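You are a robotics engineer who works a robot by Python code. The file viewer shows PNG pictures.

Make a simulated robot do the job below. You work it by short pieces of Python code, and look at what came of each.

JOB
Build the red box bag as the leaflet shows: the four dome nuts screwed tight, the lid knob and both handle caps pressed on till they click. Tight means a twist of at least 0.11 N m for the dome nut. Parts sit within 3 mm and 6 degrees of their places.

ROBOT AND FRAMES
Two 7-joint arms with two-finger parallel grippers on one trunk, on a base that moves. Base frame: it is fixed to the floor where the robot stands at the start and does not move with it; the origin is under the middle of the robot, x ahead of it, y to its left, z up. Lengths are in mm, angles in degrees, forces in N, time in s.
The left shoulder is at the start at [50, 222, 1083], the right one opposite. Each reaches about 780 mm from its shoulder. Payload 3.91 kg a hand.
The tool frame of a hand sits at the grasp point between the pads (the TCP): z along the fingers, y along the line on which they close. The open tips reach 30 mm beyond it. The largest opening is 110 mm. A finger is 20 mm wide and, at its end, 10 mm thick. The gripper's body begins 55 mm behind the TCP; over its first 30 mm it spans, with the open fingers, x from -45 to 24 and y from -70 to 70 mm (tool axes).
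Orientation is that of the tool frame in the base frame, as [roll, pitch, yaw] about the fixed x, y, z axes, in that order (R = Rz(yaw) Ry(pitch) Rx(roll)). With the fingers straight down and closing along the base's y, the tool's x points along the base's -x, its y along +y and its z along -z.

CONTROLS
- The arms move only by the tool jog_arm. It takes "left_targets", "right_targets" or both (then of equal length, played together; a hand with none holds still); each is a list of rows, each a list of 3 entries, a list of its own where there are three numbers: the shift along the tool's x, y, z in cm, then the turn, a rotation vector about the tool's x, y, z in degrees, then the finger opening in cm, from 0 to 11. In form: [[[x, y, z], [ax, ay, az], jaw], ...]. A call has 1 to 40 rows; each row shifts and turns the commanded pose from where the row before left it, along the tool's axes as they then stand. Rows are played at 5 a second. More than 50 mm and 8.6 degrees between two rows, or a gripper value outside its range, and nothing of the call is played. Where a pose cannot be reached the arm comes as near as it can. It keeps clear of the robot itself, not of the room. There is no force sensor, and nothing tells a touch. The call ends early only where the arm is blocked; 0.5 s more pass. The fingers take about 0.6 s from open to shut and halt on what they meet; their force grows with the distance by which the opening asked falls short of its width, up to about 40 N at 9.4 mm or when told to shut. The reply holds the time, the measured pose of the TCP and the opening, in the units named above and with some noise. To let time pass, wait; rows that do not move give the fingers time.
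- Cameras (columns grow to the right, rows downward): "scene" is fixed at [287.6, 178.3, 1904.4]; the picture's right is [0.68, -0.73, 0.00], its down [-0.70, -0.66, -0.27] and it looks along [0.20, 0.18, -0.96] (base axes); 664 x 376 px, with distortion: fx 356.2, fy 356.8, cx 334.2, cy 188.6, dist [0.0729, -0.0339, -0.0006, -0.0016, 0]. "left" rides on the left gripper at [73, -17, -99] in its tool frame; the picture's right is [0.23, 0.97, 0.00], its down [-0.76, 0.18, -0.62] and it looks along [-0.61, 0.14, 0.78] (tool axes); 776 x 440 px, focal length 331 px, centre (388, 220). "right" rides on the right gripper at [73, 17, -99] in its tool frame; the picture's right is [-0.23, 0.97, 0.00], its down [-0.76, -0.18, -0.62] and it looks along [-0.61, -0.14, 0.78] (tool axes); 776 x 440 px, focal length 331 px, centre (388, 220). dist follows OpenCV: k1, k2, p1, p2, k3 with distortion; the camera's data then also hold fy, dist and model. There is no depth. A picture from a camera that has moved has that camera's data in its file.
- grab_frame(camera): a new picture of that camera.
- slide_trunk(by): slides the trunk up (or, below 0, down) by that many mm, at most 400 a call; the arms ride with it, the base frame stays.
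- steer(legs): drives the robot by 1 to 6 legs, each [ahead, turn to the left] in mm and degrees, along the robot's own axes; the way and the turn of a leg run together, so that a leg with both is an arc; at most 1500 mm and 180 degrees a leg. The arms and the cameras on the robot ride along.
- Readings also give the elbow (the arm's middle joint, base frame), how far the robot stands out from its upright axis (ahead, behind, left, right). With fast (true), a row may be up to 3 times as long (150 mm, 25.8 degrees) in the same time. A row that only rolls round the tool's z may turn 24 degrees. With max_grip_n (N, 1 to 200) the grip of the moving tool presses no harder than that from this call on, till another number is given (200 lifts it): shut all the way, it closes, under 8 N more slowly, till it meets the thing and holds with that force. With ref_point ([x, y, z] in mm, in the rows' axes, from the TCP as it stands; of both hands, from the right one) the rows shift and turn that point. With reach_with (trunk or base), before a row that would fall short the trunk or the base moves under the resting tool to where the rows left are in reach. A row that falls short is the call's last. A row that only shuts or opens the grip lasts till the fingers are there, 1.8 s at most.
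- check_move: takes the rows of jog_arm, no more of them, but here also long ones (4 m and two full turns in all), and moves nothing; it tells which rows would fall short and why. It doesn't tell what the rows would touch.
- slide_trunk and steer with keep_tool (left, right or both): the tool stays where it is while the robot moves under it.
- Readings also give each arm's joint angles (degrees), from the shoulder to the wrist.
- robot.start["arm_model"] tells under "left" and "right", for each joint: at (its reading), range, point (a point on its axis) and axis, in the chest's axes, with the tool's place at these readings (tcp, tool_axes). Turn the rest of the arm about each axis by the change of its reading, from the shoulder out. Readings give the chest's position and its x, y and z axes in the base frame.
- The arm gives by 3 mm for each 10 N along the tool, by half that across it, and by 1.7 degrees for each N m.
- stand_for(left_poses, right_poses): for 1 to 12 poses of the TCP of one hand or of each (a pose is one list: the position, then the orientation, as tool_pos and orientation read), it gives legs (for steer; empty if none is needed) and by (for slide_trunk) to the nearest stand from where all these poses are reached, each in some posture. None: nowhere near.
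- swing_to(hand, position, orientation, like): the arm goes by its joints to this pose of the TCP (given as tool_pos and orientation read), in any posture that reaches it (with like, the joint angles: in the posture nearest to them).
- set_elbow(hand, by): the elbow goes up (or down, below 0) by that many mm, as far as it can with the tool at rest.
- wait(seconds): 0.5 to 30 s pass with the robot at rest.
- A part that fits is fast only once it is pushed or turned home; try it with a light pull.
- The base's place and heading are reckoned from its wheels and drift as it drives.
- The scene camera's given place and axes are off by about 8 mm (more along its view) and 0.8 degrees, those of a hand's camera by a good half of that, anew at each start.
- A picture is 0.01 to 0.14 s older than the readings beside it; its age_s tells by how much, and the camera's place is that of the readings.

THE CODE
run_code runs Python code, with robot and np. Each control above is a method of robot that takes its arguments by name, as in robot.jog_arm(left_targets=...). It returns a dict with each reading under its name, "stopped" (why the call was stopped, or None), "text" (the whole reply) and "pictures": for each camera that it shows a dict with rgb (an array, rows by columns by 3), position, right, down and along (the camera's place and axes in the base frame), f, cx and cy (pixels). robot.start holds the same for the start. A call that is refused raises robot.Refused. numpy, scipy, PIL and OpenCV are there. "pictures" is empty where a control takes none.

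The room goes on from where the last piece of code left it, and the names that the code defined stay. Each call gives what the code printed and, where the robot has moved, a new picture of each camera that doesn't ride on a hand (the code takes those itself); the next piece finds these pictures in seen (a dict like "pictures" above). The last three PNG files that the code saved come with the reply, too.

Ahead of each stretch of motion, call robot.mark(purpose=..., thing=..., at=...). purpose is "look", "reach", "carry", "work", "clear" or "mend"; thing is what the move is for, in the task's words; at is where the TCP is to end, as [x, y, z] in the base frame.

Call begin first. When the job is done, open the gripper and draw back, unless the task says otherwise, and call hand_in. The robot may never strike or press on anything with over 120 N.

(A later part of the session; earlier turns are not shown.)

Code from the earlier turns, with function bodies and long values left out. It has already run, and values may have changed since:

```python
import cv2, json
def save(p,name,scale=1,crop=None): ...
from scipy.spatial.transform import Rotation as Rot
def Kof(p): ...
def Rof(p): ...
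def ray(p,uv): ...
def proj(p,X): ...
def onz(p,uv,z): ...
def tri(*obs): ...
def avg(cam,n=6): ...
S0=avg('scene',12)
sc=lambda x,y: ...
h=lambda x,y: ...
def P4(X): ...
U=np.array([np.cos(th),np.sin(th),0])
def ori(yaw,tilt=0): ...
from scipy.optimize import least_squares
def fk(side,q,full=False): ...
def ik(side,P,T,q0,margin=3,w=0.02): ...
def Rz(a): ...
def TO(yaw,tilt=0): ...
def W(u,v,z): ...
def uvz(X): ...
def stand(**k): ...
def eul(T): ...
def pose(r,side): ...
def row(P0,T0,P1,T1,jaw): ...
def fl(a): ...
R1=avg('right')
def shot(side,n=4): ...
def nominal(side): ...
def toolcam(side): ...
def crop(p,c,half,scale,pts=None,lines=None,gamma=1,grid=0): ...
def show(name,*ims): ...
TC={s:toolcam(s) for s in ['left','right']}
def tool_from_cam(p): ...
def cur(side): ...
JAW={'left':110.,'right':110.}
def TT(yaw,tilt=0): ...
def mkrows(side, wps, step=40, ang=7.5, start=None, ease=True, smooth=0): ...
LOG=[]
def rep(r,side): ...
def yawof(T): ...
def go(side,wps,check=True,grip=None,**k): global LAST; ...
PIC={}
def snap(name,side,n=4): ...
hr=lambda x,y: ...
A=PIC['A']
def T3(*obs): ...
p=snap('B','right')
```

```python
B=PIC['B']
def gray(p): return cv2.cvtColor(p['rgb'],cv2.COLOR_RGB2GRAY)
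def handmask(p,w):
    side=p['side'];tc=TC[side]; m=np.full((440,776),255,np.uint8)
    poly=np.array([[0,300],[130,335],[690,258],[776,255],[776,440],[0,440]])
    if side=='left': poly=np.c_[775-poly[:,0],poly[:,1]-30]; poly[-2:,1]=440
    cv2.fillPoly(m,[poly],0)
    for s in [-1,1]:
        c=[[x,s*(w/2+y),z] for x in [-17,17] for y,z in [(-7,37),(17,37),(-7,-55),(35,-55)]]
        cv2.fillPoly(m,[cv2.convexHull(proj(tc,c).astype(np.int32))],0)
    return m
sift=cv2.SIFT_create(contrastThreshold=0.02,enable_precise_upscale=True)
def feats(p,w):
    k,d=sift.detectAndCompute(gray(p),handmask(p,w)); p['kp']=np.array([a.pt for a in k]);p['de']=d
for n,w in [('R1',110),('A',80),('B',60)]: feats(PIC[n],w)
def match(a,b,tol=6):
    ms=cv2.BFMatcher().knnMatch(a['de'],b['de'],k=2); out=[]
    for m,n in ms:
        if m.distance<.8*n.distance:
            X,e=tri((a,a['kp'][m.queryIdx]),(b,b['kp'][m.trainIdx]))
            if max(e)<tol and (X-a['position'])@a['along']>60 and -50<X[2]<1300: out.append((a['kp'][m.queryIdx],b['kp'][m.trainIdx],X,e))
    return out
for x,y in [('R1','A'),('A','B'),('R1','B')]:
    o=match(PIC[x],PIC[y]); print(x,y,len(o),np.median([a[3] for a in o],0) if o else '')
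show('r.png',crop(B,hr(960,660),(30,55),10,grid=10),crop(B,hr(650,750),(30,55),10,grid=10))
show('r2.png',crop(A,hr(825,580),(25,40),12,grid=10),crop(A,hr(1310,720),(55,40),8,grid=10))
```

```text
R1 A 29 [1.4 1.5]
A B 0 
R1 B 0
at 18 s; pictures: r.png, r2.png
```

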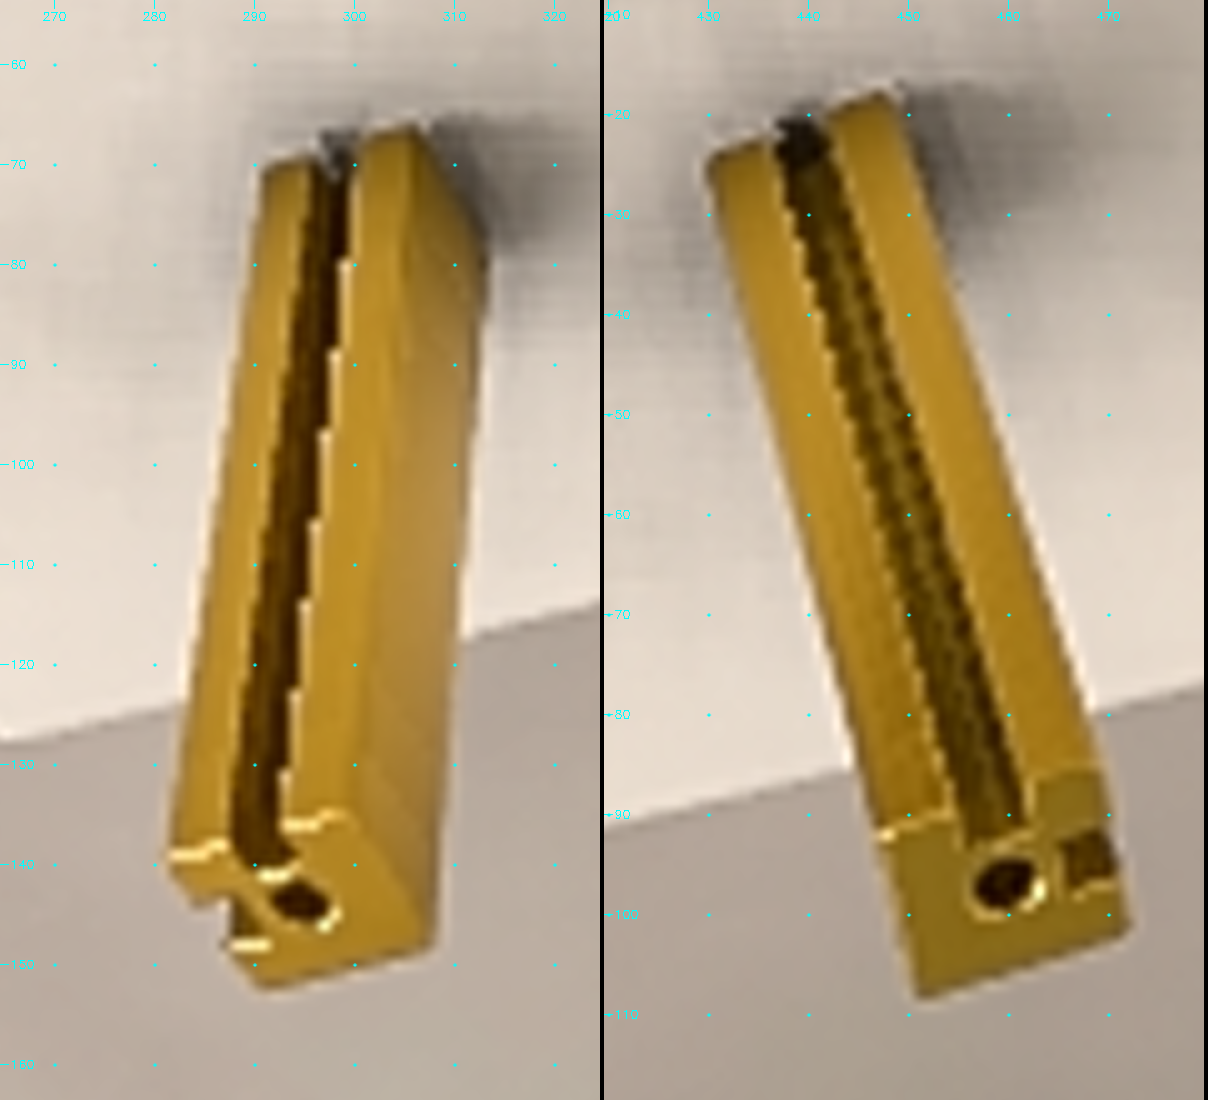

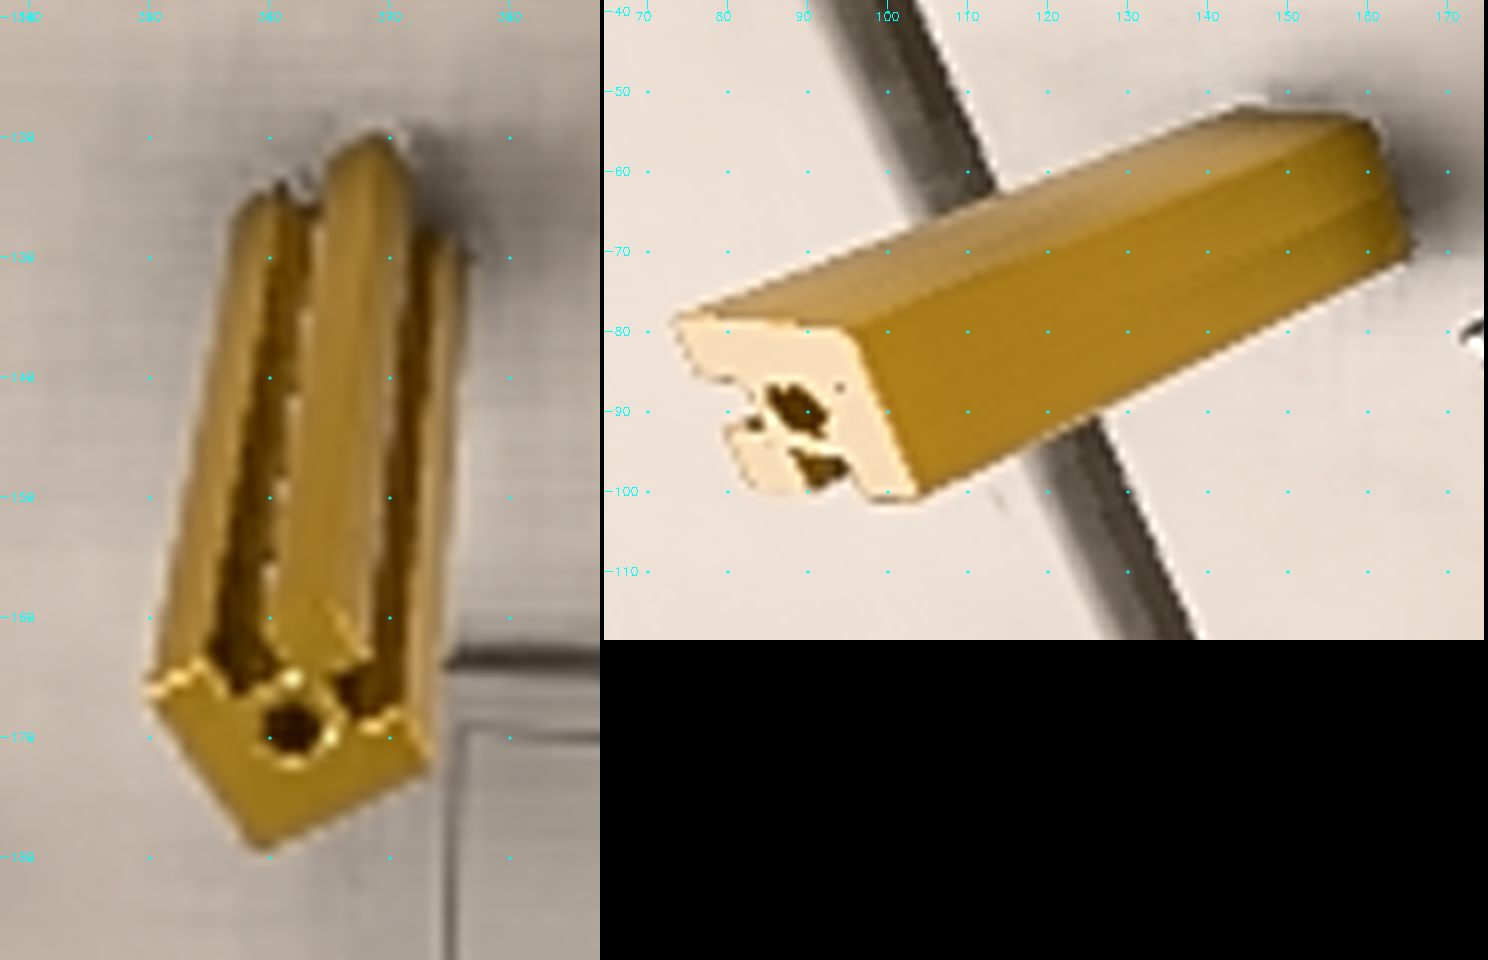

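```python
def cp(x0,y0,s,off=0): return lambda X,Y:(x0-.5+(X-off+.5)/s,y0-.5+(Y+.5)/s)
MT={'left':np.zeros(6),'right':np.zeros(6)}
def mount(side,m=None):
    m=MT[side] if m is None else m; tc=TC[side]
    return tc['position']+m[:3], Rof(tc)@cv2.Rodrigues(np.radians(m[3:6]))[0].T
def tp(p):
    if 'P' not in p: p['P'],p['T']=tool_from_cam(p)
    return p['P'],p['T']
def cal(p,m=None,dp=None):
    P,T=tp(p); c,Rm=mount(p['side'],m)
    if dp is not None: P=P+dp[:3]; T=cv2.Rodrigues(np.radians(dp[3:]))[0]@T
    Rc=Rm@T.T
    return dict(p,position=P+T@c,right=Rc[0],down=Rc[1],along=Rc[2])
def tcam(side,m=None):
    c,Rm=mount(side,m); return dict(position=c,right=Rm[0],down=Rm[1],along=Rm[2],f=330.7,cx=388.,cy=220.)
CX,CY=387.5,219.5
def pj(p,X):
    c=(np.array(X,float)-p['position'])@Rof(p).T
    return c[...,:2]/c[...,2:]*p['f']+np.array([p['cx'],p['cy']])
FT={'right':[([10,-55,30],(272.3,187.7)),([-10,-55,30],(289.8,220.5)),([10,55,30],(529.0,135.2)),([-10,55,30],(527.6,176.0))],
    'left':[([10,-55,30],(248.8,115.6)),([-10,-55,30],(249.8,158.5)),([10,55,30],(512.3,172.3)),([-10,55,30],(494.0,206.3))]}
def postpt(u,v,yaw,a,b,z,s):
    c,sn=np.cos(np.radians(yaw)),np.sin(np.radians(yaw))
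    return W(u+(a*c-b*sn)*s/2,v+(a*sn+b*c)*s/2,z)
c4=cp(265,54,10);c3=cp(420,9,10,604);c1=cp(338,109,12);c2=cp(65,39,8,604)
c1r=lambda X,Y:(775-(590-.5+(X+.5)/7),439-(190-.5+(Y+.5)/7))
# (view,post,a(u sign),b(v sign),top?,px)
PO=[('B',3,-1,-1,1,c4(168,855)),('B',3,-1,1,1,c4(345,812)),('B',3,1,1,1,c4(437,948)),('B',3,1,-1,1,c4(262,993)),('B',3,-1,-1,0,c4(260,170)),('B',3,-1,1,0,c4(415,122)),('B',3,1,1,0,c4(490,250)),
('B',2,-1,-1,1,c3(875,838)),('B',2,-1,1,1,c3(1100,770)),('B',2,1,1,1,c3(1134,932)),('B',2,1,-1,1,c3(918,1002)),('B',2,-1,-1,0,c3(704,158)),('B',2,-1,1,0,c3(890,88)),
('A',0,-1,-1,1,c1(142,690)),('A',0,-1,1,1,c1(322,598)),('A',0,1,1,1,c1(432,768)),('A',0,1,-1,1,c1(260,853)),('A',0,-1,-1,0,c1(232,215)),('A',0,-1,1,0,c1(380,128)),('A',0,1,1,0,c1(468,262)),
('A',1,-1,-1,1,c2(672,316)),('A',1,-1,1,1,c2(853,328)),('A',1,1,1,1,c2(918,499)),('A',1,1,-1,1,c2(750,495)),('A',1,-1,-1,0,c2(1245,104)),('A',1,-1,1,0,c2(1375,120)),('A',1,1,1,0,c2(1415,252)),
('R1',0,1,1,1,c1r(700,822)),('R1',0,1,-1,1,c1r(800,810)),('R1',0,-1,-1,1,c1r(872,920)),('R1',0,-1,1,1,c1r(775,932)),('R1',0,1,1,0,c1r(322,1040)),('R1',0,-1,1,0,c1r(372,1125))]
MM=[('R1','A',a[0],a[1]) for a in match(R1,A,3.5)]
def epi(a,b,ua,ub):
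    def ry(p,u): 
        v=np.c_[(u-[p['cx'],p['cy']])/p['f'],np.ones(len(u))]@Rof(p); return v/np.linalg.norm(v,axis=1)[:,None]
    va,vb=ry(a,ua),ry(b,ub); t=b['position']-a['position']; t/=np.linalg.norm(t)
    na=np.cross(t,va);nb=np.cross(t,vb)
    return np.einsum('ij,ij->i',na,vb)/np.sqrt((na**2).sum(1)+(nb**2).sum(1))*a['f']
def res(x):
    m=x[:6];s,H,zt=x[6:9];ps=x[9:21].reshape(4,3)
    C={n:cal(PIC[n],m) for n in ['R1','A','B']}; r=[m[:3]/3,m[3:]/.3]
    tc=tcam('right',m)
    for X,uv in FT['right']: r.append((pj(tc,X)-uv)/.7)
    for n,i,a,b,top,uv in PO: r.append((pj(C[n],postpt(*ps[i],a,b,zt+H*top,s))-uv)/.5)
    r.append(epi(C['R1'],C['A'],np.array([a[2] for a in MM]),np.array([a[3] for a in MM]))/.4)
    return np.concatenate(r)
x0=np.r_[np.zeros(6),18,93,826,750,173,35,678,-52,10,1061,122,0,1070,-23,5]
s=least_squares(res,x0,loss='soft_l1');np.set_printoptions(precision=2)
print(s.x);print(np.sqrt(np.diag(np.linalg.inv(s.jac.T@s.jac))));print(s.fun.round(1))
MT['right']=s.x[:6]
```

```text
[   2.7    -3.45    5.05    0.25    0.29   -0.2    17.33  100.63  817.72  746.52  168.52   32.71  679.06  -60.39   -3.59 1066.25  117.69    7.19
 1076.09  -30.59    2.34]
[0.43 0.45 0.47 0.11 0.14 0.12 0.17 0.62 1.67 1.06 0.49 0.89 0.89 0.62 1.06 1.29 0.52 1.05 1.46 0.55 1.11]
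[ 0.9 -1.2  1.7  0.8  1.  -0.7 -0.2 -1.5  0.7  0.8 -0.1 -0.8 -0.2  1.8 -0.5  1.  -0.2  0.1 -0.4 -0.4  0.4 -0.7  0.7 -0.6  0.1 -0.3  0.1  2.4  0.9
  0.1 -0.5 -1.1 -1.3  0.5  0.4  0.   0.9  0.1 -0.5 -0.1 -0.   1.3 -0.4  0.5  0.4 -0.7 -0.1  0.4  0.4 -1.  -0.3 -0.6  0.3  0.8  0.3  0.  -0.9  1.5
  0.8  0.6  0.5 -2.5 -1.4 -0.5 -0.1 -0.9  0.1  0.5  0.5 -0.1 -0.4 -0.9 -1.8  0.2  0.7  0.8  0.3  0.3 -0.1 -1.9  0.2  0.3  0.  -0.5 -0.3  0.1 -0.5
 -0.1 -0.3 -0.3 -0.9 -0.9  0.1 -0.8 -1.  -0.9 -0.6  1.6  1.6 -0.3 -0.4  1.6  1.6  2.5  2.5  0.7  0.9  1.4]
at 18 s; pictures: none, as the robot has not moved
```

```python
robot.mark(purpose='reach',thing='corner post (far right one on the table)',at=fl(W(1071,-31,914)))
r=go('right',[(W(1066,-31,975),TT(2.3,25),46)])
C=snap('C','right'); save(np.rot90(C['rgb'],2),'r.png',2)
Cc=cal(C);c=pj(Cc,W(1076,-30.6,880))
pts=[pj(Cc,postpt(1076.1,-30.6,2.3,a,b,z,17.3)) for a in [-1,1] for b in [-1,1] for z in [817.7,918.3]]
show('r2.png',crop(C,c,(40,75),8,pts,grid=10));print(c)
```

```text
right uvz [1068.38, -30.82, 972.57] yaw 2.59 z-axis [0.4184, 0.0197, -0.908] w 45.9 q [91.0, 76.0, -95.6, 46.7, -90.5, 62.4, -170.6] elb [ 702.  -69. 1156.] chestz 1160.4 t 20.1 
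[383.01  71.65]
at 20 s; pictures: scene, r.png, r2.png
```

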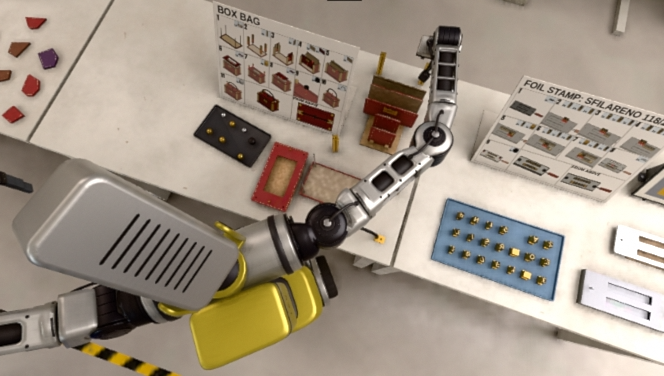

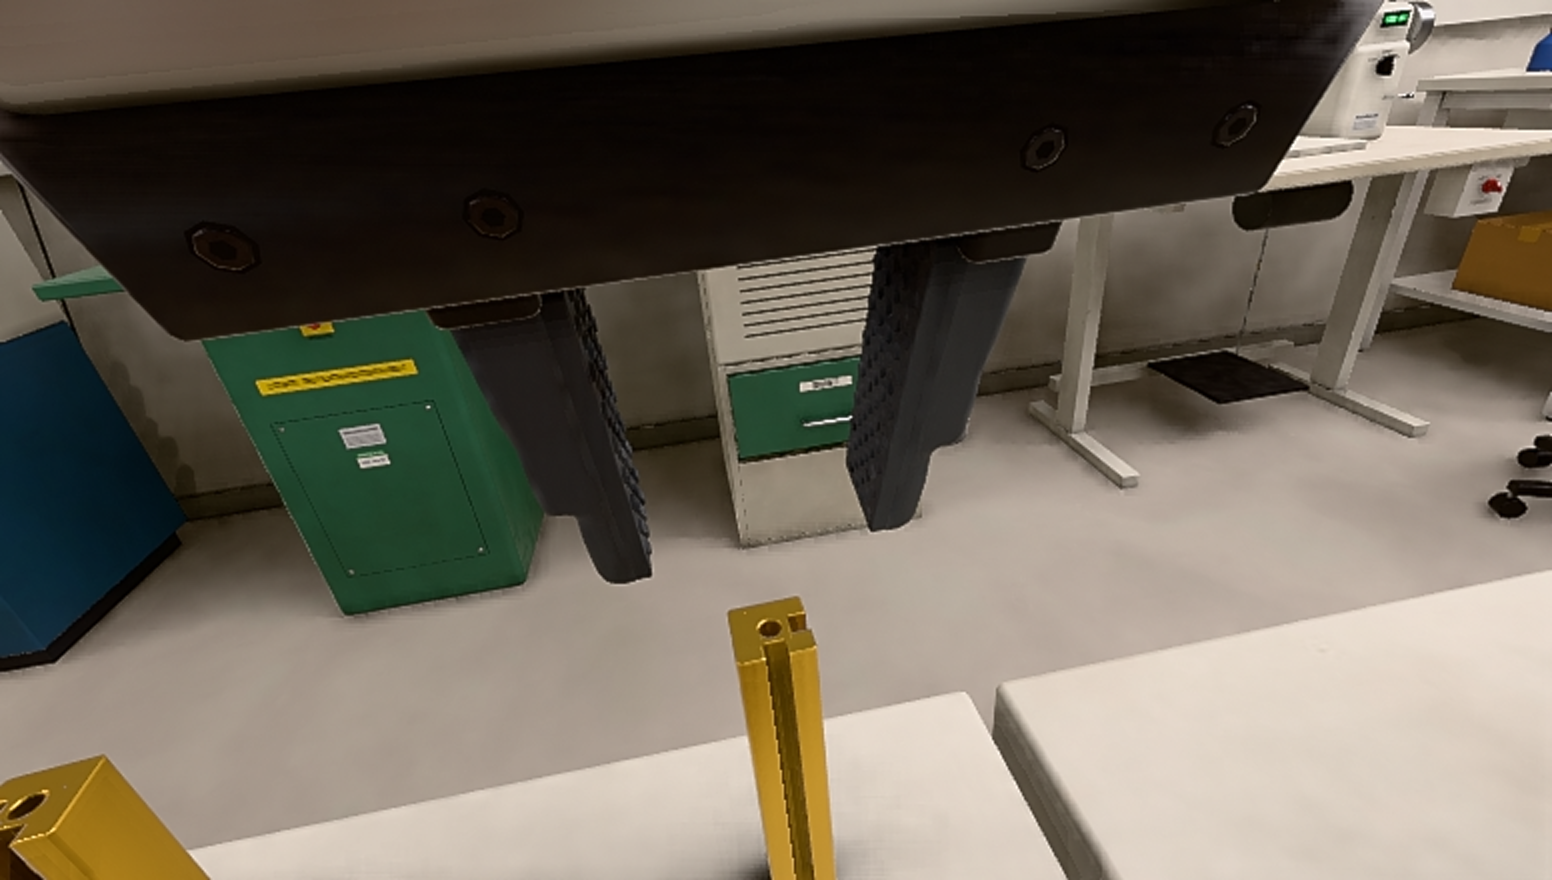

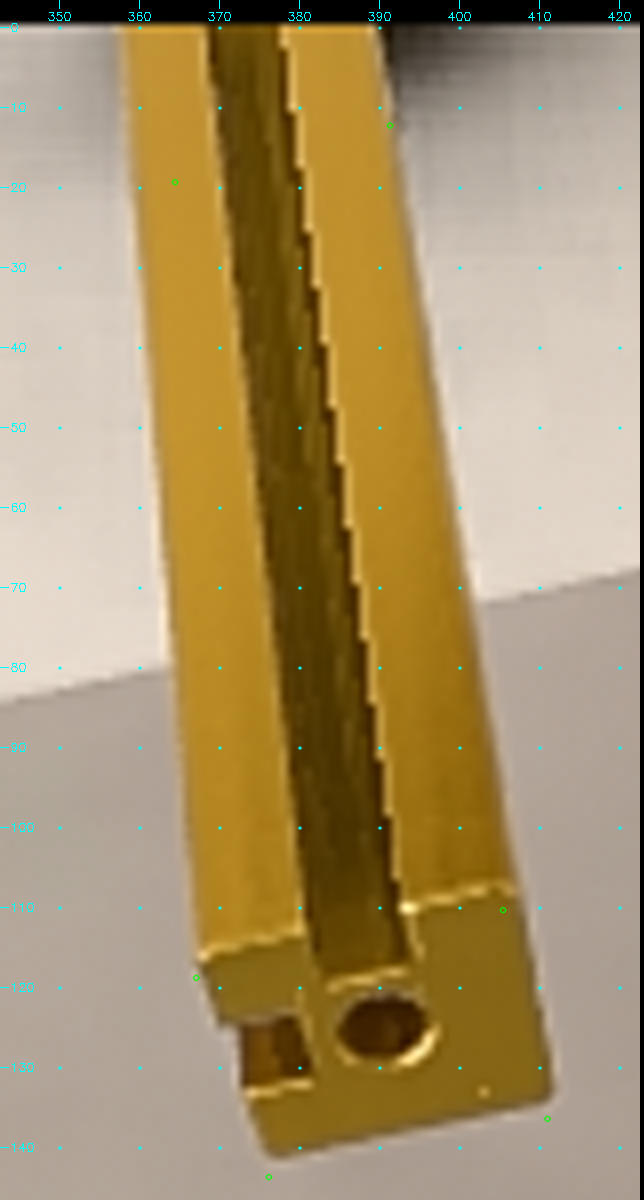

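```python
feats(C,46)
def match(a,b,tol=3,zr=(-100,1500)):
    ms=cv2.BFMatcher().knnMatch(a['de'],b['de'],k=2); out=[];ca,cb=cal(a),cal(b);seen_=set()
    for m,n in ms:
        if m.distance<.8*n.distance:
            ua,ub=a['kp'][m.queryIdx],b['kp'][m.trainIdx]
            if tuple(ua.round()) in seen_: continue
            X,e=tri((ca,ua),(cb,ub))
            if max(e)<tol and (X-a['position'])@a['along']>60 and zr[0]<X[2]<zr[1]: out.append((ua,ub,X,e));seen_.add(tuple(ua.round()))
    return out
MM={k:match(PIC[k[0]],PIC[k[1]]) for k in [('R1','A'),('B','C'),('A','C'),('A','B')]}
print({k:len(v) for k,v in MM.items()})
cc=cp(343,-3,8)
PO+=[('C',3,-1,-1,1,cc(196,958)),('C',3,-1,1,1,cc(517,882)),('C',3,1,1,1,cc(555,1100)),('C',3,1,-1,1,cc(268,1161))]
tc=tcam('right');ims=[]
for n,w in [('A',80),('B',60.1),('C',46)]:
    row_=[]
    for sy in [-1,1]:
        pts=pj(tc,[[10,w/2*sy,30],[-10,w/2*sy,30]]); print(n,pts.tolist())
        row_.append(crop(PIC[n],pts.mean(0),(14,30),8,pts,gamma=.6,grid=10))
    ims+=row_
show('r.png',*ims)
def res(x):
    m=x[:6];s,H,zt=x[6:9];ps=x[9:21].reshape(4,3);dp=x[21:].reshape(-1,6)
    Cs={n:cal(PIC[n],m,dp[i]) for i,n in enumerate(['R1','A','B','C'])}; r=[m[:3]/3,m[3:]/.3,(dp[:,:3]/SP).ravel(),(dp[:,3:]/SR).ravel()]
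    tc=tcam('right',m)
    for X,uv in FT['right']: r.append((pj(tc,X)-uv)/.7)
    for n,i,a,b,top,uv in PO: r.append((pj(Cs[n],postpt(*ps[i],a,b,zt+H*top,s))-uv)/.5)
    for k,v in MM.items():
        if len(v)>4: r.append(epi(Cs[k[0]],Cs[k[1]],np.array([a[0] for a in v]),np.array([a[1] for a in v]))/.3)
    return np.concatenate(r)
for SP,SR in [(.01,.003),(.5,.1)]:
    s2=least_squares(res,np.r_[s.x[:21],np.zeros(24)],loss='soft_l1')
    print(s2.cost,len(s2.fun),s2.x);print(np.sqrt(np.diag(np.linalg.inv(s2.jac.T@s2.jac)))[:21]);print(s2.fun[30:].round(1))
```

```text
{('R1', 'A'): 23, ('B', 'C'): 16, ('A', 'C'): 0, ('A', 'B'): 0}
A [[303.870426683471, 180.20724649984288], [319.82795759311415, 215.583407027627]]
A [[490.35806480513537, 142.4626734211671], [492.06455614574924, 183.77291876934083]]
B [[325.4376576168085, 175.84209966079638], [339.86397514304116, 211.88294204880896]]
B [[465.4322861051156, 147.5075808754189], [469.17527217940096, 188.0003553593034]]
C [[340.98097801059333, 172.69617536041065], [354.2847022036096, 209.21956868512763]]
C [[448.088858603671, 151.01784178791928], [453.224988743692, 190.94622347451062]]
61.232929223071544 151 [   1.91   -3.71    4.75    0.18    0.6    -0.24   17.4   100.64  817.78  745.27  168.5    33.01  678.24  -60.24   -3.2  1065.08  117.79    7.25
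 1074.61  -30.06    2.27    0.      0.     -0.      0.     -0.     -0.     -0.     -0.     -0.     -0.     -0.      0.     -0.     -0.     -0.
   -0.      0.      0.      0.      0.      0.      0.     -0.     -0.  ]
[0.36 0.38 0.44 0.09 0.09 0.1  0.15 0.6  1.32 0.69 0.45 0.89 0.65 0.48 1.01 0.86 0.46 1.04 0.97 0.25 0.72]
[-0.4 -1.8  0.5  0.8  0.2 -1.1  0.1  1.7 -1.2  0.1 -0.5 -0.8 -0.6 -0.9 -0.2 -1.1  0.6 -0.9  0.2 -0.6  0.2  2.4  0.8 -0.3 -0.3 -1.7 -1.   0.3  0.4
 -0.1  0.7  0.6 -0.6  0.3 -0.3  1.1 -0.6  0.   0.5 -1.  -0.1  0.4  0.2 -0.4 -0.4 -0.2  0.3  1.2 -0.1 -0.5 -1.2  0.7  0.7  0.2  0.3 -2.7 -1.1  0.3
  0.3 -0.3  0.6  1.2  0.5 -0.2 -0.4 -0.8 -2.   0.   0.6  0.4  0.9  1.   0.4 -1.4  0.8 -0.4 -1.4  1.4  0.   0.7  1.1  0.3  0.1  0.  -0.3 -0.1  0.2
 -0.5 -0.  -0.3 -0.3 -1.1  0.5 -1.  -1.3 -1.1  2.4  2.5 -0.2 -0.3  2.4  3.7  1.4  1.7  2.6 -1.9 -1.4 -1.1 -3.5 -1.8  0.8  1.1 -0.1 -4.4 -2.5 -6.2
  3.2 -1.4 -1.4 -1.  -0.9]
50.320518250847364 151 [   2.47   -3.37    4.96    0.21    0.38   -0.08   17.4   100.52  818.17  745.41  168.36   32.7   678.32  -60.47   -3.36 1065.09  117.8     7.04
 1074.54  -29.93    2.04    0.17    0.1     0.04    0.06   -0.02   -0.05   -0.17   -0.1     0.12   -0.07    0.03    0.13   -0.27   -0.19   -0.31
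    0.02    0.03    0.04    0.27    0.19    0.11   -0.01   -0.     -0.08]
[0.44 0.49 0.48 0.13 0.14 0.17 0.17 0.65 1.77 1.19 0.89 0.9  1.35 1.64 1.04 1.39 0.73 1.05 1.41 0.58 0.71]
[-0.2 -1.1  0.8  1.2 -0.2 -1.1 -0.2  1.5 -0.8  0.9 -0.1  0.  -0.2 -0.2  0.2 -0.4  0.4 -0.7  0.1 -0.4  0.   2.6  0.8 -0.  -0.2 -1.3 -1.   0.6  0.4
  0.2  0.5  0.2 -0.7 -0.1 -0.3  0.9 -0.4 -0.   0.5 -1.  -0.2  0.2  0.4 -0.9 -0.2 -0.6  0.4  0.9  0.1 -0.3 -1.1  1.   0.8  0.5  0.4 -2.5 -1.3 -0.1
  0.1 -0.6  0.4  1.   0.5  0.1 -0.4 -0.5 -2.1  0.4  0.6  0.9  0.4  0.7 -0.2 -1.7  0.5 -0.8 -1.5  0.8 -0.   0.1  0.8 -0.3  0.5  0.1 -0.6 -0.3  0.3
 -0.4  0.1 -0.2 -0.2 -1.1  0.2 -1.  -1.4 -1.4  2.1  2.  -0.6 -0.7  1.9  3.1  0.3  0.4  0.5 -0.9 -0.4 -0.1 -2.1 -0.4  2.2  2.5  1.4 -3.1 -1.6 -5.2
  4.1 -0.3 -0.4  0.2  0.2]
at 20 s; pictures: r.png
```

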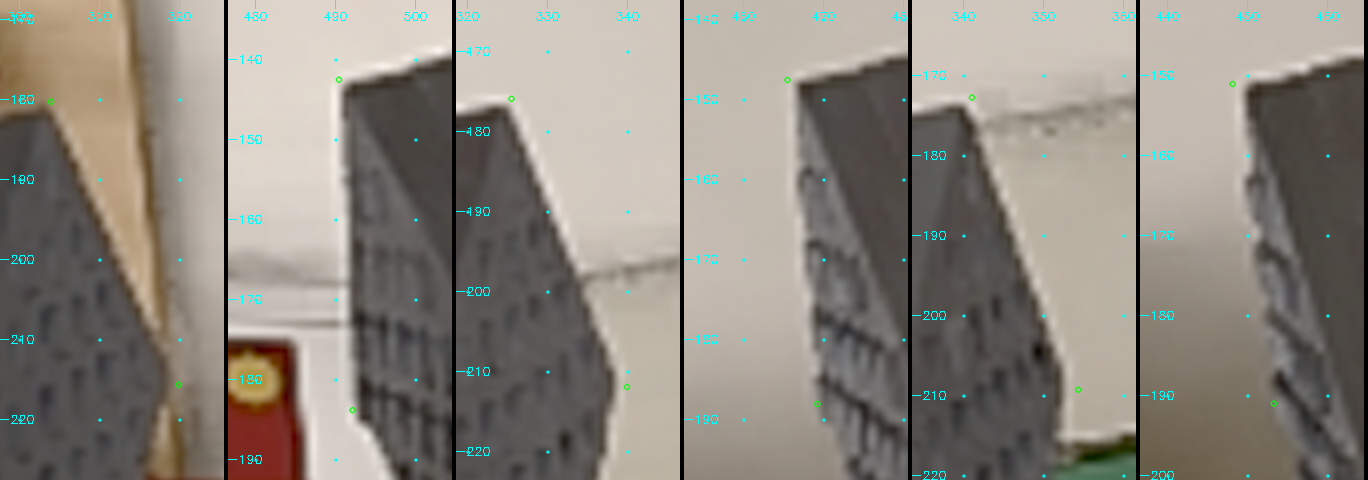

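```python
def Hplane(a,b,n,X0):
    # maps pixels of a to pixels of b through a plane
    n=np.array(n,float); d=n@(X0-a['position'])
    return Kof(b)@Rof(b)@(np.eye(3)+np.outer(a['position']-b['position'],n)/d)@Rof(a).T@np.linalg.inv(Kof(a))
def norml(g):
    g=g.astype(np.float32); m=cv2.GaussianBlur(g,(0,0),8); s=np.sqrt(cv2.GaussianBlur((g-m)**2,(0,0),8))+6
    return np.clip(128+45*cv2.GaussianBlur((g-m)/s,(0,0),.7),0,255).astype(np.uint8)
def track(na,nb,planes,tol=2.5,maxoff=25):
    a,b=cal(PIC[na]),cal(PIC[nb]); ma,mb=handmask(a,a['w']),handmask(b,b['w']); out={}
    ga=norml(gray(a)); k=np.ones((15,15),np.uint8)
    for n,X0,dist in planes:
        Hm=Hplane(a,b,n,X0)
        wb=cv2.warpPerspective(gray(b),Hm,(776,440),flags=cv2.INTER_CUBIC|cv2.WARP_INVERSE_MAP,borderMode=cv2.BORDER_REPLICATE); gb=norml(wb)
        m=cv2.erode(ma&cv2.warpPerspective(mb,Hm,(776,440),flags=cv2.INTER_NEAREST|cv2.WARP_INVERSE_MAP),k,borderValue=0)
        c=cv2.goodFeaturesToTrack(gray(a),400,.01,7,mask=m,blockSize=5)
        if c is None: continue
        d,st,_=cv2.calcOpticalFlowPyrLK(ga,gb,c,None,winSize=(13,13),maxLevel=2); e,st2,_=cv2.calcOpticalFlowPyrLK(gb,ga,d,None,winSize=(13,13),maxLevel=2)
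        for c_,d_,e_,s1,s2_ in zip(c[:,0],d[:,0],e[:,0],st[:,0],st2[:,0]):
            if not(s1 and s2_) or np.linalg.norm(c_-e_)>.25 or np.linalg.norm(c_-d_)>maxoff: continue
            pa=cv2.getRectSubPix(ga,(13,13),tuple(map(float,c_)));pb=cv2.getRectSubPix(gb,(13,13),tuple(map(float,d_)))
            ncc=np.corrcoef(pa.ravel(),pb.ravel())[0,1]
            if ncc<.92: continue
            ub=cv2.perspectiveTransform(d_.reshape(1,1,2).astype(float),Hm).ravel()
            X,er=tri((a,c_),(b,ub))
            if max(er)<tol and abs((X-X0)@n)<dist and out.get(tuple(c_),[0]*5)[4]<ncc: out[tuple(c_)]=(c_.astype(float),ub,X,er,ncc)
    return list(out.values())
for n,w in [('R1',110),('A',80),('B',60),('C',46)]: PIC[n]['w']=w
Z=np.array([0,0,1.]); nl=-U*np.cos(np.radians(30))+Z*.5
MM={}
MM[('A','R1')]=track('A','R1',[(Z,W(0,0,828),25),(nl,W(806,300,834),20)])
MM[('B','C')]=track('B','C',[(Z,W(0,0,0),100),(U,W(2200,0,0),1500),(Z,W(0,0,818),20)])
print({k:len(v) for k,v in MM.items()})
FT['right']=[(110,1,-1,(272.3,187.7)),(110,-1,-1,(289.8,220.5)),(110,1,1,(529.0,135.2)),(110,-1,1,(527.6,176.0)),
(80,1,-1,(303.4,181.3)),(80,1,1,(490.8,143.3)),(80,-1,1,(492.2,184.3)),(60.1,1,-1,(324.9,176.4)),(60.1,1,1,(466.6,147.9)),(46,1,-1,(340.2,173.4)),(46,1,1,(449.8,151.3))]
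def res(x):
    m=x[:6];s,H,zt=x[6:9];ps=x[9:21].reshape(4,3);gap,hw,zz=x[21:24];dp=x[24:].reshape(-1,6)
    Cs={n:cal(PIC[n],m,dp[i]) for i,n in enumerate(['R1','A','B','C'])}; r=[m[:3]/3,m[3:]/.3,(dp[:,:3]/SP).ravel(),(dp[:,3:]/SR).ravel(),[(zz-30)/.7,(hw-10)/.5]]
    tc=tcam('right',m)
    for w,a,b,uv in FT['right']: r.append((pj(tc,[a*hw,b*(w+gap)/2,zz])-uv)/(.4 if a>0 else .8))
    for n,i,a,b,top,uv in PO: r.append((pj(Cs[n],postpt(*ps[i],a,b,zt+H*top,s))-uv)/.6)
    for k,v in MM.items():
        if len(v)>4: r.append(epi(Cs[k[0]],Cs[k[1]],np.array([a[0] for a in v]),np.array([a[1] for a in v]))/.2)
    return np.concatenate(r)
for SP,SR in [(.01,.003),(.5,.1)]:
    s2=least_squares(res,np.r_[s.x[:21],1.5,10,30,np.zeros(24)],loss='soft_l1')
    print(s2.cost,len(s2.fun),s2.x);print(np.sqrt(np.diag(np.linalg.inv(s2.jac.T@s2.jac)))[:24]);print(s2.fun[32:54].round(1),s2.fun[54+2*len(PO):].round(1))
```

```text
{('A', 'R1'): 37, ('B', 'C'): 35}
100.10009789804057 200 [   2.93   -3.55    3.88    0.17    0.49   -0.23   17.41  100.51  818.49  745.03  168.43   32.83  677.82  -60.35   -3.33 1064.49  118.06    7.23
 1073.69  -29.88    2.08    1.27    9.75   30.21   -0.      0.     -0.      0.      0.     -0.      0.     -0.     -0.     -0.     -0.      0.
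   -0.     -0.     -0.      0.     -0.      0.      0.      0.      0.     -0.      0.     -0.01]
[0.42 0.23 0.92 0.06 0.09 0.07 0.17 0.59 1.29 0.65 0.37 1.06 0.59 0.52 1.15 0.92 0.36 1.19 0.96 0.22 0.85 0.41 0.16 0.73]
[-0.5 -1.  -0.2  0.2  0.6  0.3  0.2  0.6  0.3 -0.9  0.6 -0.7  0.6 -1.6 -0.   0.6 -0.5  0.3  0.2  0.3 -1.5  0.5] [ 0.7  1.3  0.5  0.1  0.6  1.1  0.2  1.1  0.7 -0.5 -0.8  0.  -3.6  0.6  0.2  0.1  0.2 -0.1 -0.5 -0.  -0.   0.1 -0.5  0.  -0.6 -0.6 -0.4 -0.2  0.2
 -0.1  0.6 -0.2 -0.   0.2 -0.6 -0.1 -0.6 -1.5 -1.4 -1.5 -1.6 -1.9 -1.3 -1.5 -1.8 -1.2 -1.6 -2.  -0.4 -0.4 -0.9  1.2 -0.5 -0.2  1.4  1.4 -1.5 -3.
 -1.3 -1.9 -0.1 14.1 -6.6 -1.4 13.6 -2.8 -6.7 -5.9 -0.8 -1.2 -4.2 -2.6]
69.97269298000187 200 [   3.34   -3.34    2.91    0.18    0.5    -0.14   17.27  100.26  821.06  743.51  168.39   32.84  676.61  -59.48   -3.33 1061.9   117.54    7.08
 1071.46  -29.41    2.06    1.73    9.82   29.96    0.07    0.12    0.06    0.01   -0.     -0.02   -0.07   -0.12   -0.03   -0.01   -0.      0.05
   -0.37   -0.56   -0.24    0.02   -0.02    0.02    0.37    0.56    0.19   -0.03    0.05   -0.09]
[0.52 0.38 0.96 0.12 0.15 0.11 0.18 0.66 1.87 1.2  0.83 1.03 1.1  1.59 1.17 1.51 0.85 1.21 1.54 0.77 0.77 0.43 0.17 0.69]
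[ 0.2 -0.6  0.2  0.4  0.   0.   0.   0.6  0.5 -0.5  0.6 -0.9  0.6 -1.6 -0.3  1.  -0.2  0.1 -0.3  0.7 -0.9  0.3] [ 0.   0.6  0.1 -0.5 -0.   0.5 -0.1  0.5  0.9 -1.2 -0.5  0.  -2.9  1.1  0.5  0.5  0.2 -0.  -0.4  0.   0.   0.1 -0.2 -0.  -0.3 -0.3 -0.2 -0.1  0.5
  0.  -0.1 -0.2  0.1  0.2 -0.5 -0.1 -0.3  0.3  0.3  0.2  0.2 -0.2  0.5  0.3 -0.1  0.7  0.1 -0.2 -0.3  0.  -0.4  1.4 -0.4 -0.2  1.2  1.3  0.2 -1.4
  0.4 -0.2 -0.1 14.1 -4.9  0.4 13.7 -1.1 -5.2 -5.8 -0.3 -0.9 -1.8 -0.1]
at 20 s; pictures: none, as the robot has not moved
```

```python
MT['right']=np.array([3.3,-3.35,3.1,.18,.5,-.15]); ZT=820.5
r=go('right',[(W(1066,-30.0,917),TT(2.0,25),40)],step=25)
D=snap('D','right'); D['w']=40
Dc=cal(D);pts=[pj(Dc,postpt(1071,-29.8,2.1,a,b,z,17.3)) for a in [-1,1] for b in [-1,1] for z in [821,921]]
show('r2.png',crop(D,(395,150),(90,110),5,pts,grid=10))
```

```text
right uvz [1065.32, -28.31, 916.43] yaw 2.00 z-axis [0.4253, 0.0176, -0.9049] w 40.4 q [82.3, 75.6, -96.9, 47.3, -86.3, 53.4, -168.7] elb [ 700.  -70. 1144.] chestz 1160.4 t 21.5
at 22 s; pictures: scene, r2.png
```

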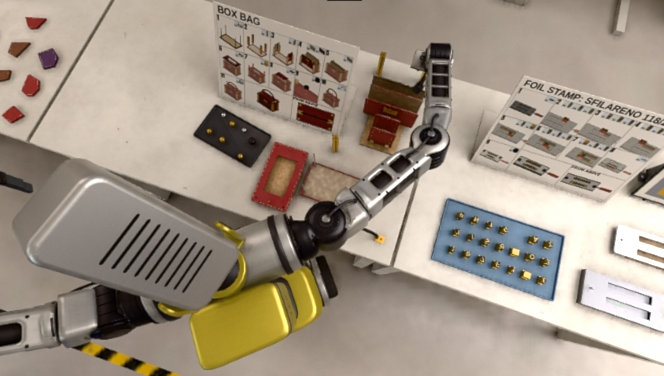

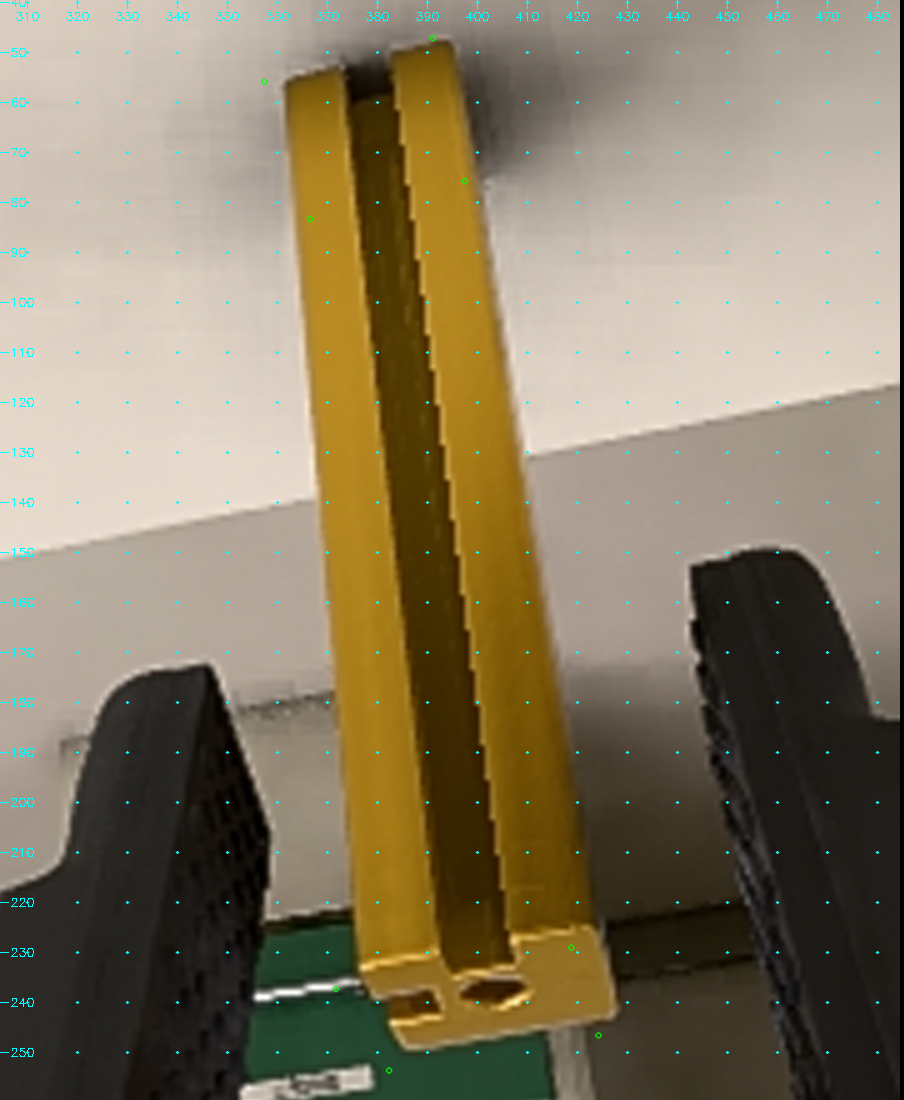

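```python
def M4(P,T): M=np.eye(4);M[:3,:3]=T;M[:3,3]=P;return M
inv=np.linalg.inv
tg=[(W(660,200,1110),TT(15)),(W(985,70,1075),TT(0,20)),(W(1066,-31,975),TT(2.3,25)),(W(1066,-30,917),TT(2,25))]
rel=[np.eye(4)]
for j,t in enumerate(tg): rel.append(rel[-1]@inv(M4(*LOG[j][1:3]))@M4(*t))
def rv(R): return Rot.from_matrix(R).as_rotvec(degrees=True)
def rs_(x):
    C0=M4(LOG[0][1]+x[:3],cv2.Rodrigues(np.radians(x[3:]))[0]@LOG[0][2]);o=[]
    for j in range(5):
        Ck=C0@rel[j]
        o.append(np.r_[uvz(LOG[j][1]-Ck[:3,3]),uvz(rv(LOG[j][2]@Ck[:3,:3].T))*8,uvz(LOG[j][3]-Ck[:3,3]),uvz(rv(LOG[j][4]@Ck[:3,:3].T))*8])
    return np.array(o)
f=least_squares(lambda x:rs_(x).ravel(),np.zeros(6));print(f.x);print(rs_(f.x)/[1,1,1,8,8,8,1,1,1,8,8,8])
```

```text
[-0.03 -2.27  0.11  0.04 -0.03 -0.11]
[[ 0.96  2.06 -0.11 -0.02  0.04  0.11  0.01  0.25 -0.98  0.03  0.09 -0.11]
 [ 0.66 -1.9   0.72  0.19  0.1   0.24 -1.09 -1.88 -0.81  0.08  0.07  0.21]
 [-1.01 -0.11  2.14 -0.09 -0.16 -0.27 -0.6   0.22 -0.04 -0.19 -0.1  -0.2 ]
 [ 1.2  -0.48  0.1  -0.05  0.07  0.03  0.26  0.67 -1.17 -0.01  0.14 -0.02]
 [ 0.45  1.16 -0.46  0.13 -0.11  0.03 -0.84  0.01  0.61  0.04 -0.02 -0.03]]
at 22 s; pictures: none, as the robot has not moved
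```

```python
C0=M4(LOG[0][1]+f.x[:3],cv2.Rodrigues(np.radians(f.x[3:]))[0]@LOG[0][2])
CMD={'right':C0@rel[4]}
def fuse(Mc,P1,T1,P2,T2):
    P=.5*Mc[:3,3]+.22*P1+.28*P2
    T=Rot.from_matrix([Mc[:3,:3],T1,T2]).mean([.2,.4,.4]).as_matrix()
    return P,T
for j,n in enumerate(['A','B','C','D']):
    PIC[n]['cmd']=C0@rel[j+1]; PIC[n]['P'],PIC[n]['T']=fuse(PIC[n]['cmd'],*LOG[j+1][1:])
M0=C0.copy();M0[2,3]-=75
PIC['R1']['cmd']=M0
PIC['R1']['P'],PIC['R1']['T']=fuse(M0,*tool_from_cam(PIC['R1']),np.array([297.5,625,1170.6]),Rot.from_euler('xyz',[179.9,0,-115.6],degrees=True).as_matrix())
EST={}
def rep(r,side,quiet=False):
    P,T=cur(side); Pr,Tr=pose(r,side); Mc=CMD[side]; LOG.append((side,P,T,Pr,Tr,Mc.copy()))
    EST[side]=fuse(Mc,P,T,Pr,Tr)
    if not quiet: print(side,'cmd',np.round(uvz(Mc[:3,3]),1).tolist(),'yaw %.1f'%yawof(Mc[:3,:3]),'| cam-cmd',np.round(uvz(P-Mc[:3,3]),1).tolist(),'rd-cmd',np.round(uvz(Pr-Mc[:3,3]),1).tolist(),'rot',np.round(uvz(rv(EST[side][1]@Mc[:3,:3].T))/.8,2).tolist(),'w',r[side+'_gripper_width'],'q',np.round(r[side+'_joint angles']).astype(int).tolist(),'elb',uvz(r[side+'_elbow']).round().tolist(),'cz',r['chest position'][2],'t',r['clock'],'STOP '+str(r['stopped']) if r['stopped'] else '')
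def cmd(side): return CMD[side][:3,3].copy(),CMD[side][:3,:3].copy()
def applyrows(M,rows):
    for s_,a_,j in rows: M=M@M4(np.array(s_)*10,Rot.from_rotvec(a_,degrees=True).as_matrix())
    return M
def play(side,rows,grip=None,quiet=False,**kw0):
    global LAST
    for i in range(0,len(rows),40):
        kw={side+'_targets':rows[i:i+40]};kw.update(kw0)
        if grip: kw['max_grip_n']=grip
        r=robot.jog_arm(**kw)
        CMD[side]=applyrows(CMD[side],rows[i:i+40]);JAW[side]=rows[i:i+40][-1][2]*10
        if r['stopped']:
            print('!!',r['text'][-400:]); P,T=cur(side);Pr,Tr=pose(r,side); CMD[side]=M4((P+Pr)/2,Rot.from_matrix([T,Tr]).mean().as_matrix()); break
    rep(r,side,quiet); LAST=r
    return r
def chk(side,wps,**k):
    rows=mkrows(side,wps,start=cmd(side),**k)
    if len(rows)>40:
        n=int(np.ceil(len(rows)/40));M=CMD[side];rr=[]
        for i in range(0,len(rows),n):
            M2=applyrows(M,rows[i:i+n]);rr.append(row(M[:3,3],M[:3,:3],M2[:3,3],M2[:3,:3],rows[i][2]*10));M=M2
    else: rr=rows
    return rows,robot.check_move(**{side+'_targets':rr})['text']
def go(side,wps,check=True,grip=None,**k):
    rows,t=chk(side,wps,**k)
    if check and 'every row is in reach' not in t: print(len(rows),t); raise RuntimeError('reach')
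    r=play(side,rows,grip)
    if r['stopped']: raise RuntimeError('stopped')
    return r
def jaw(side,w,grip=None): return play(side,[[[0,0,0],[0,0,0],w/10]],grip)
def snap(name,side,n=4):
    p,_=shot(side,n); p['P'],p['T']=EST[side]; p['cmd']=CMD[side].copy(); p['w']=LAST[side+'_gripper_width']; PIC[name]=p; return p
r=jaw('right',0)
E=snap('E','right')
Ec=cal(E);pts=[pj(Ec,postpt(1071,-29.8,2.1,a,b,z,17.3)) for a in [-1,1] for b in [-1,1] for z in [821,921]]
show('r2.png',crop(E,(395,150),(60,110),5,pts,grid=10),crop(D,(395,150),(60,110),5,grid=10))
Ac=cal(A)
for n,uv,z in [('FLb',hr(741,752),826),('FRb',hr(1093,778),826),('FLt',hr(732,682),936),('FRt',hr(1203,716),936)]: print(n,uvz(onz(Ac,uv,z)))
R1c=cal(R1);T3((R1c,hr(1354,714)),(Ac,hr(732,682)));T3((R1c,hr(1227,767)),(Ac,hr(741,752)))
```

```text
right cmd [1064.9, -29.5, 916.9] yaw 2.0 | cam-cmd [0.5, 1.4, -0.3] rd-cmd [-0.7, 0.3, 0.7] rot [0.15, -0.12, 0.03] w 17.5 q [82, 76, -97, 47, -86, 53, -169] elb [700.0, -70.0, 1144.0] cz 1160.4 t 22.1 
FLb [666.59 209.76 826.  ]
FRb [660.77  25.6  826.  ]
FLt [667.82 209.39 936.  ]
FRt [661.53  24.4  936.  ]
[664.65 208.6  944.83] [0.4, 0.5]
[664.03 209.12 836.61] [0.2, 0.2]
at 22 s; pictures: scene, r2.png
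```

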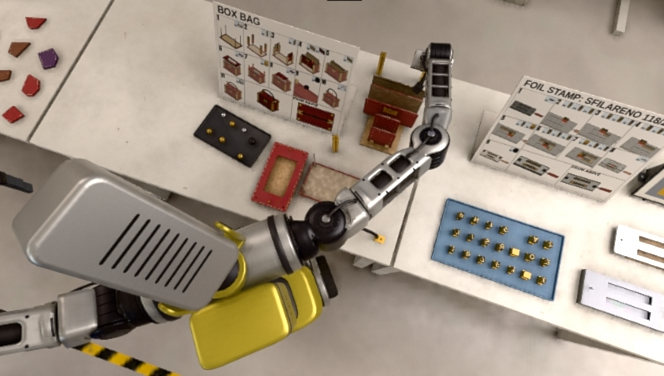

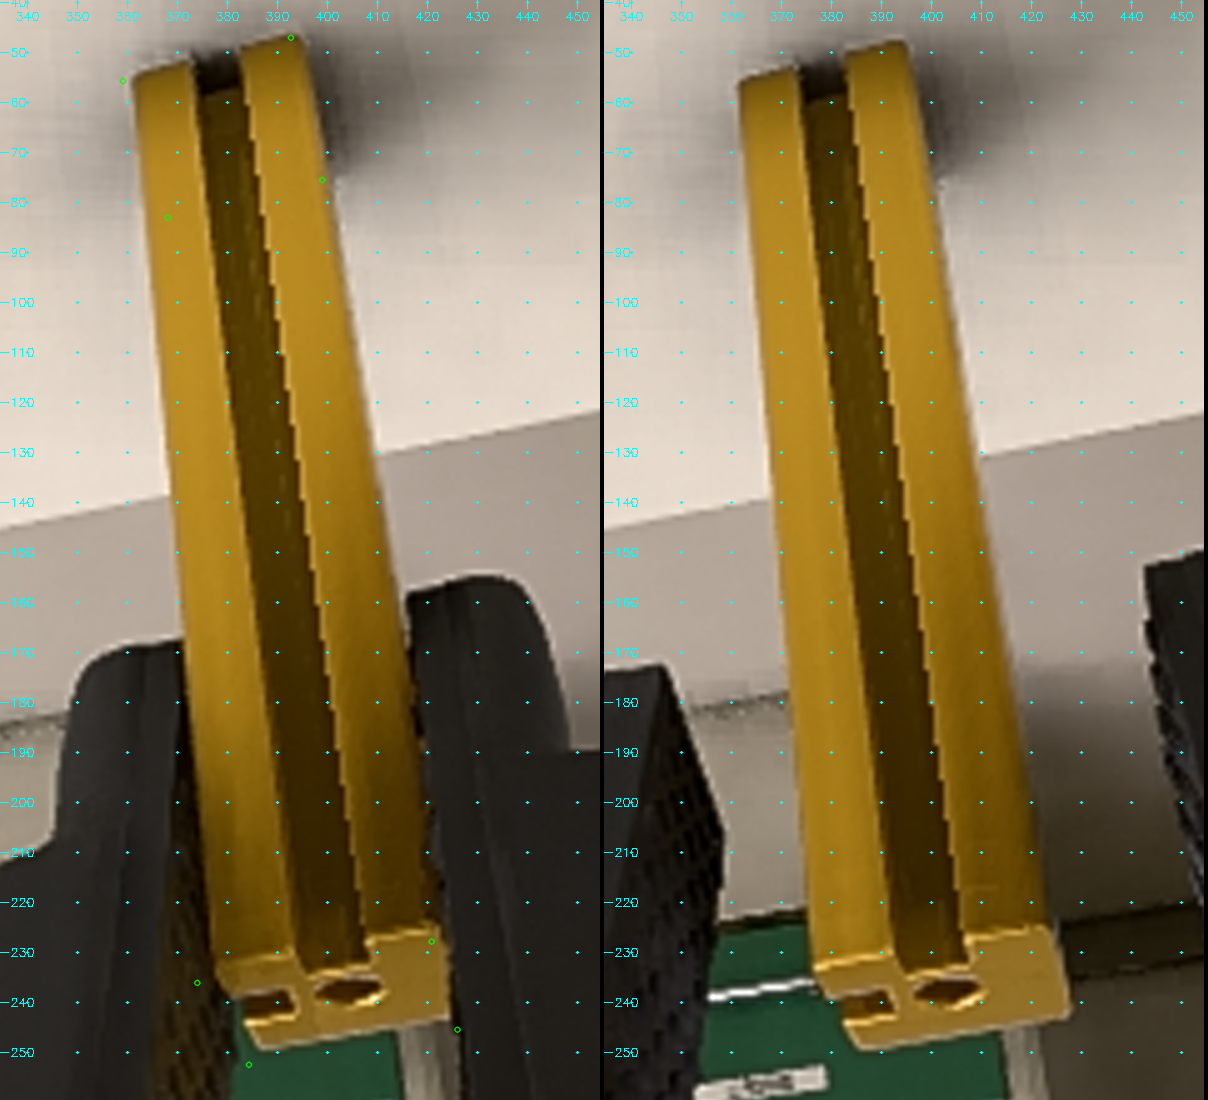

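```python
BY=-1.8
def tcp_for_post(u,v,zb,yaw,back=5.5,up=95.5):
    a=np.radians(yaw); return W(u-back*np.cos(a),v-back*np.sin(a),zb+up)
for yaw,u,v in [(-90+BY,659,27),(BY,664,209)]:
    wps=[(W(1063,-30,960),None),(W(1040,-28,1050),None),(W(880,0,1070),TT(yaw*.3,25)),(tcp_for_post(u,v,965,yaw),TT(yaw,25)),(tcp_for_post(u,v,835,yaw),None)]
    rows,t=chk('right',wps);print(len(rows),t)
    ch=np.array(LAST['chest position']);Rc=np.array(LAST['chest axes']).T
    for zb in [965,900,835]:
        q,e=ik('right',Rc.T@(tcp_for_post(u,v,zb,yaw)-ch),Rc.T@TT(yaw,25),[110,80,-90,130,-70,90,-30],margin=0);print(zb,q,e)
```

```text
21 right hand would fall short: row 18, 19 (row 18: joint 4 at its end (1 is at the shoulder); short by 10.0 mm and 0.0 degrees; another posture of the arm reaches the last pose; with reach_with the robot looks for a place from which the rows are in reach)
965 [ 52.83 109.02 -38.51 142.67 -74.73 115.    -9.87] 0.04542502648714635
900 [ 85.19 103.57 -83.72 144.   -90.64 115.    -7.81] 3.9773066728188793
835 [  89.68  102.48 -105.88  143.56 -105.61  105.28   -5.84] 0.009279324070449934
20 right hand would fall short: row 14, 15, 16, 17, 18, 19 (row 14: joint 4 at its end (1 is at the shoulder); short by 15.0 mm and 0.0 degrees; the last pose is in reach with the trunk moved by -200.0 mm; with reach_with the robot looks for a place from which the rows are in reach)
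965 [117.5   66.47 -96.07 144.   -86.52 105.29 -62.79] 19.651688519683294
900 [ 108.58   64.98 -106.1   144.   -100.76   98.54  -59.67] 30.020510497493774
835 [  97.28   63.31 -114.71  144.   -119.26   92.64  -54.03] 24.81761297115409
at 22 s; pictures: scene
```

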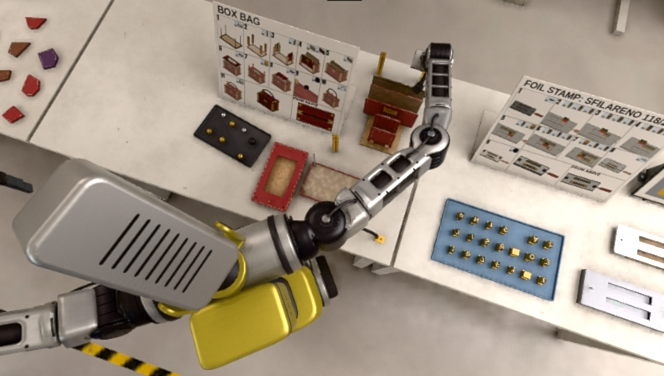

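```python
robot.mark(purpose='carry',thing='corner post onto the far right rod',at=fl(tcp_for_post(659,27,835,-92)))
r=go('right',[(W(1063,-30,965),None),(W(1040,-26,1050),None),(W(900,35,1072),TT(-42,25)),(W(770,95,1072),TT(-90+BY,25))],smooth=1)
def rebase(side,r):
    P,T=cur(side);Pr,Tr=pose(r,side); CMD[side]=M4((P+Pr)/2,Rot.from_matrix([T,Tr]).mean().as_matrix()); rep(r,side)
def base_move(legs,keep=None):
    global LAST
    kw=dict(legs=legs)
    if keep: kw['keep_tool']=keep
    r=robot.steer(**kw); LAST=r
    x=r['robot x, y, heading'];print('robot',uvz([x[0],x[1],0])[:2],x[2]-24.2,r['stopped'])
    for s_ in ['left','right']: rebase(s_,r)
    return r
r=base_move([[0,-12]],'right')
F=snap('F','right'); save(np.rot90(F['rgb'],2),'r.png',2)
```

```text
18 right hand would fall short: row 16, 17 (row 16: joint 3, 6 at its end (1 is at the shoulder); short by 10.0 mm and 4.0 degrees; another posture of the arm reaches the last pose; with reach_with the robot looks for a place from which the rows are in reach)
Traceback (most recent call last):
  File "code26", line 3, in <module>
    r=go('right',[(W(1063,-30,965),None),(W(1040,-26,1050),None),(W(900,35,1072),TT(-42,25)),(W(770,95,1072),TT(-90+BY,25))],smooth=1)
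  File "code24", line 43, in go
    if check and 'every row is in reach' not in t: print(len(rows),t); raise RuntimeError('reach')
                                                                       ^^^^^^^^^^^^^^^^^^^^^^^^^^^
RuntimeError: reach
at 22 s; pictures: scene
```

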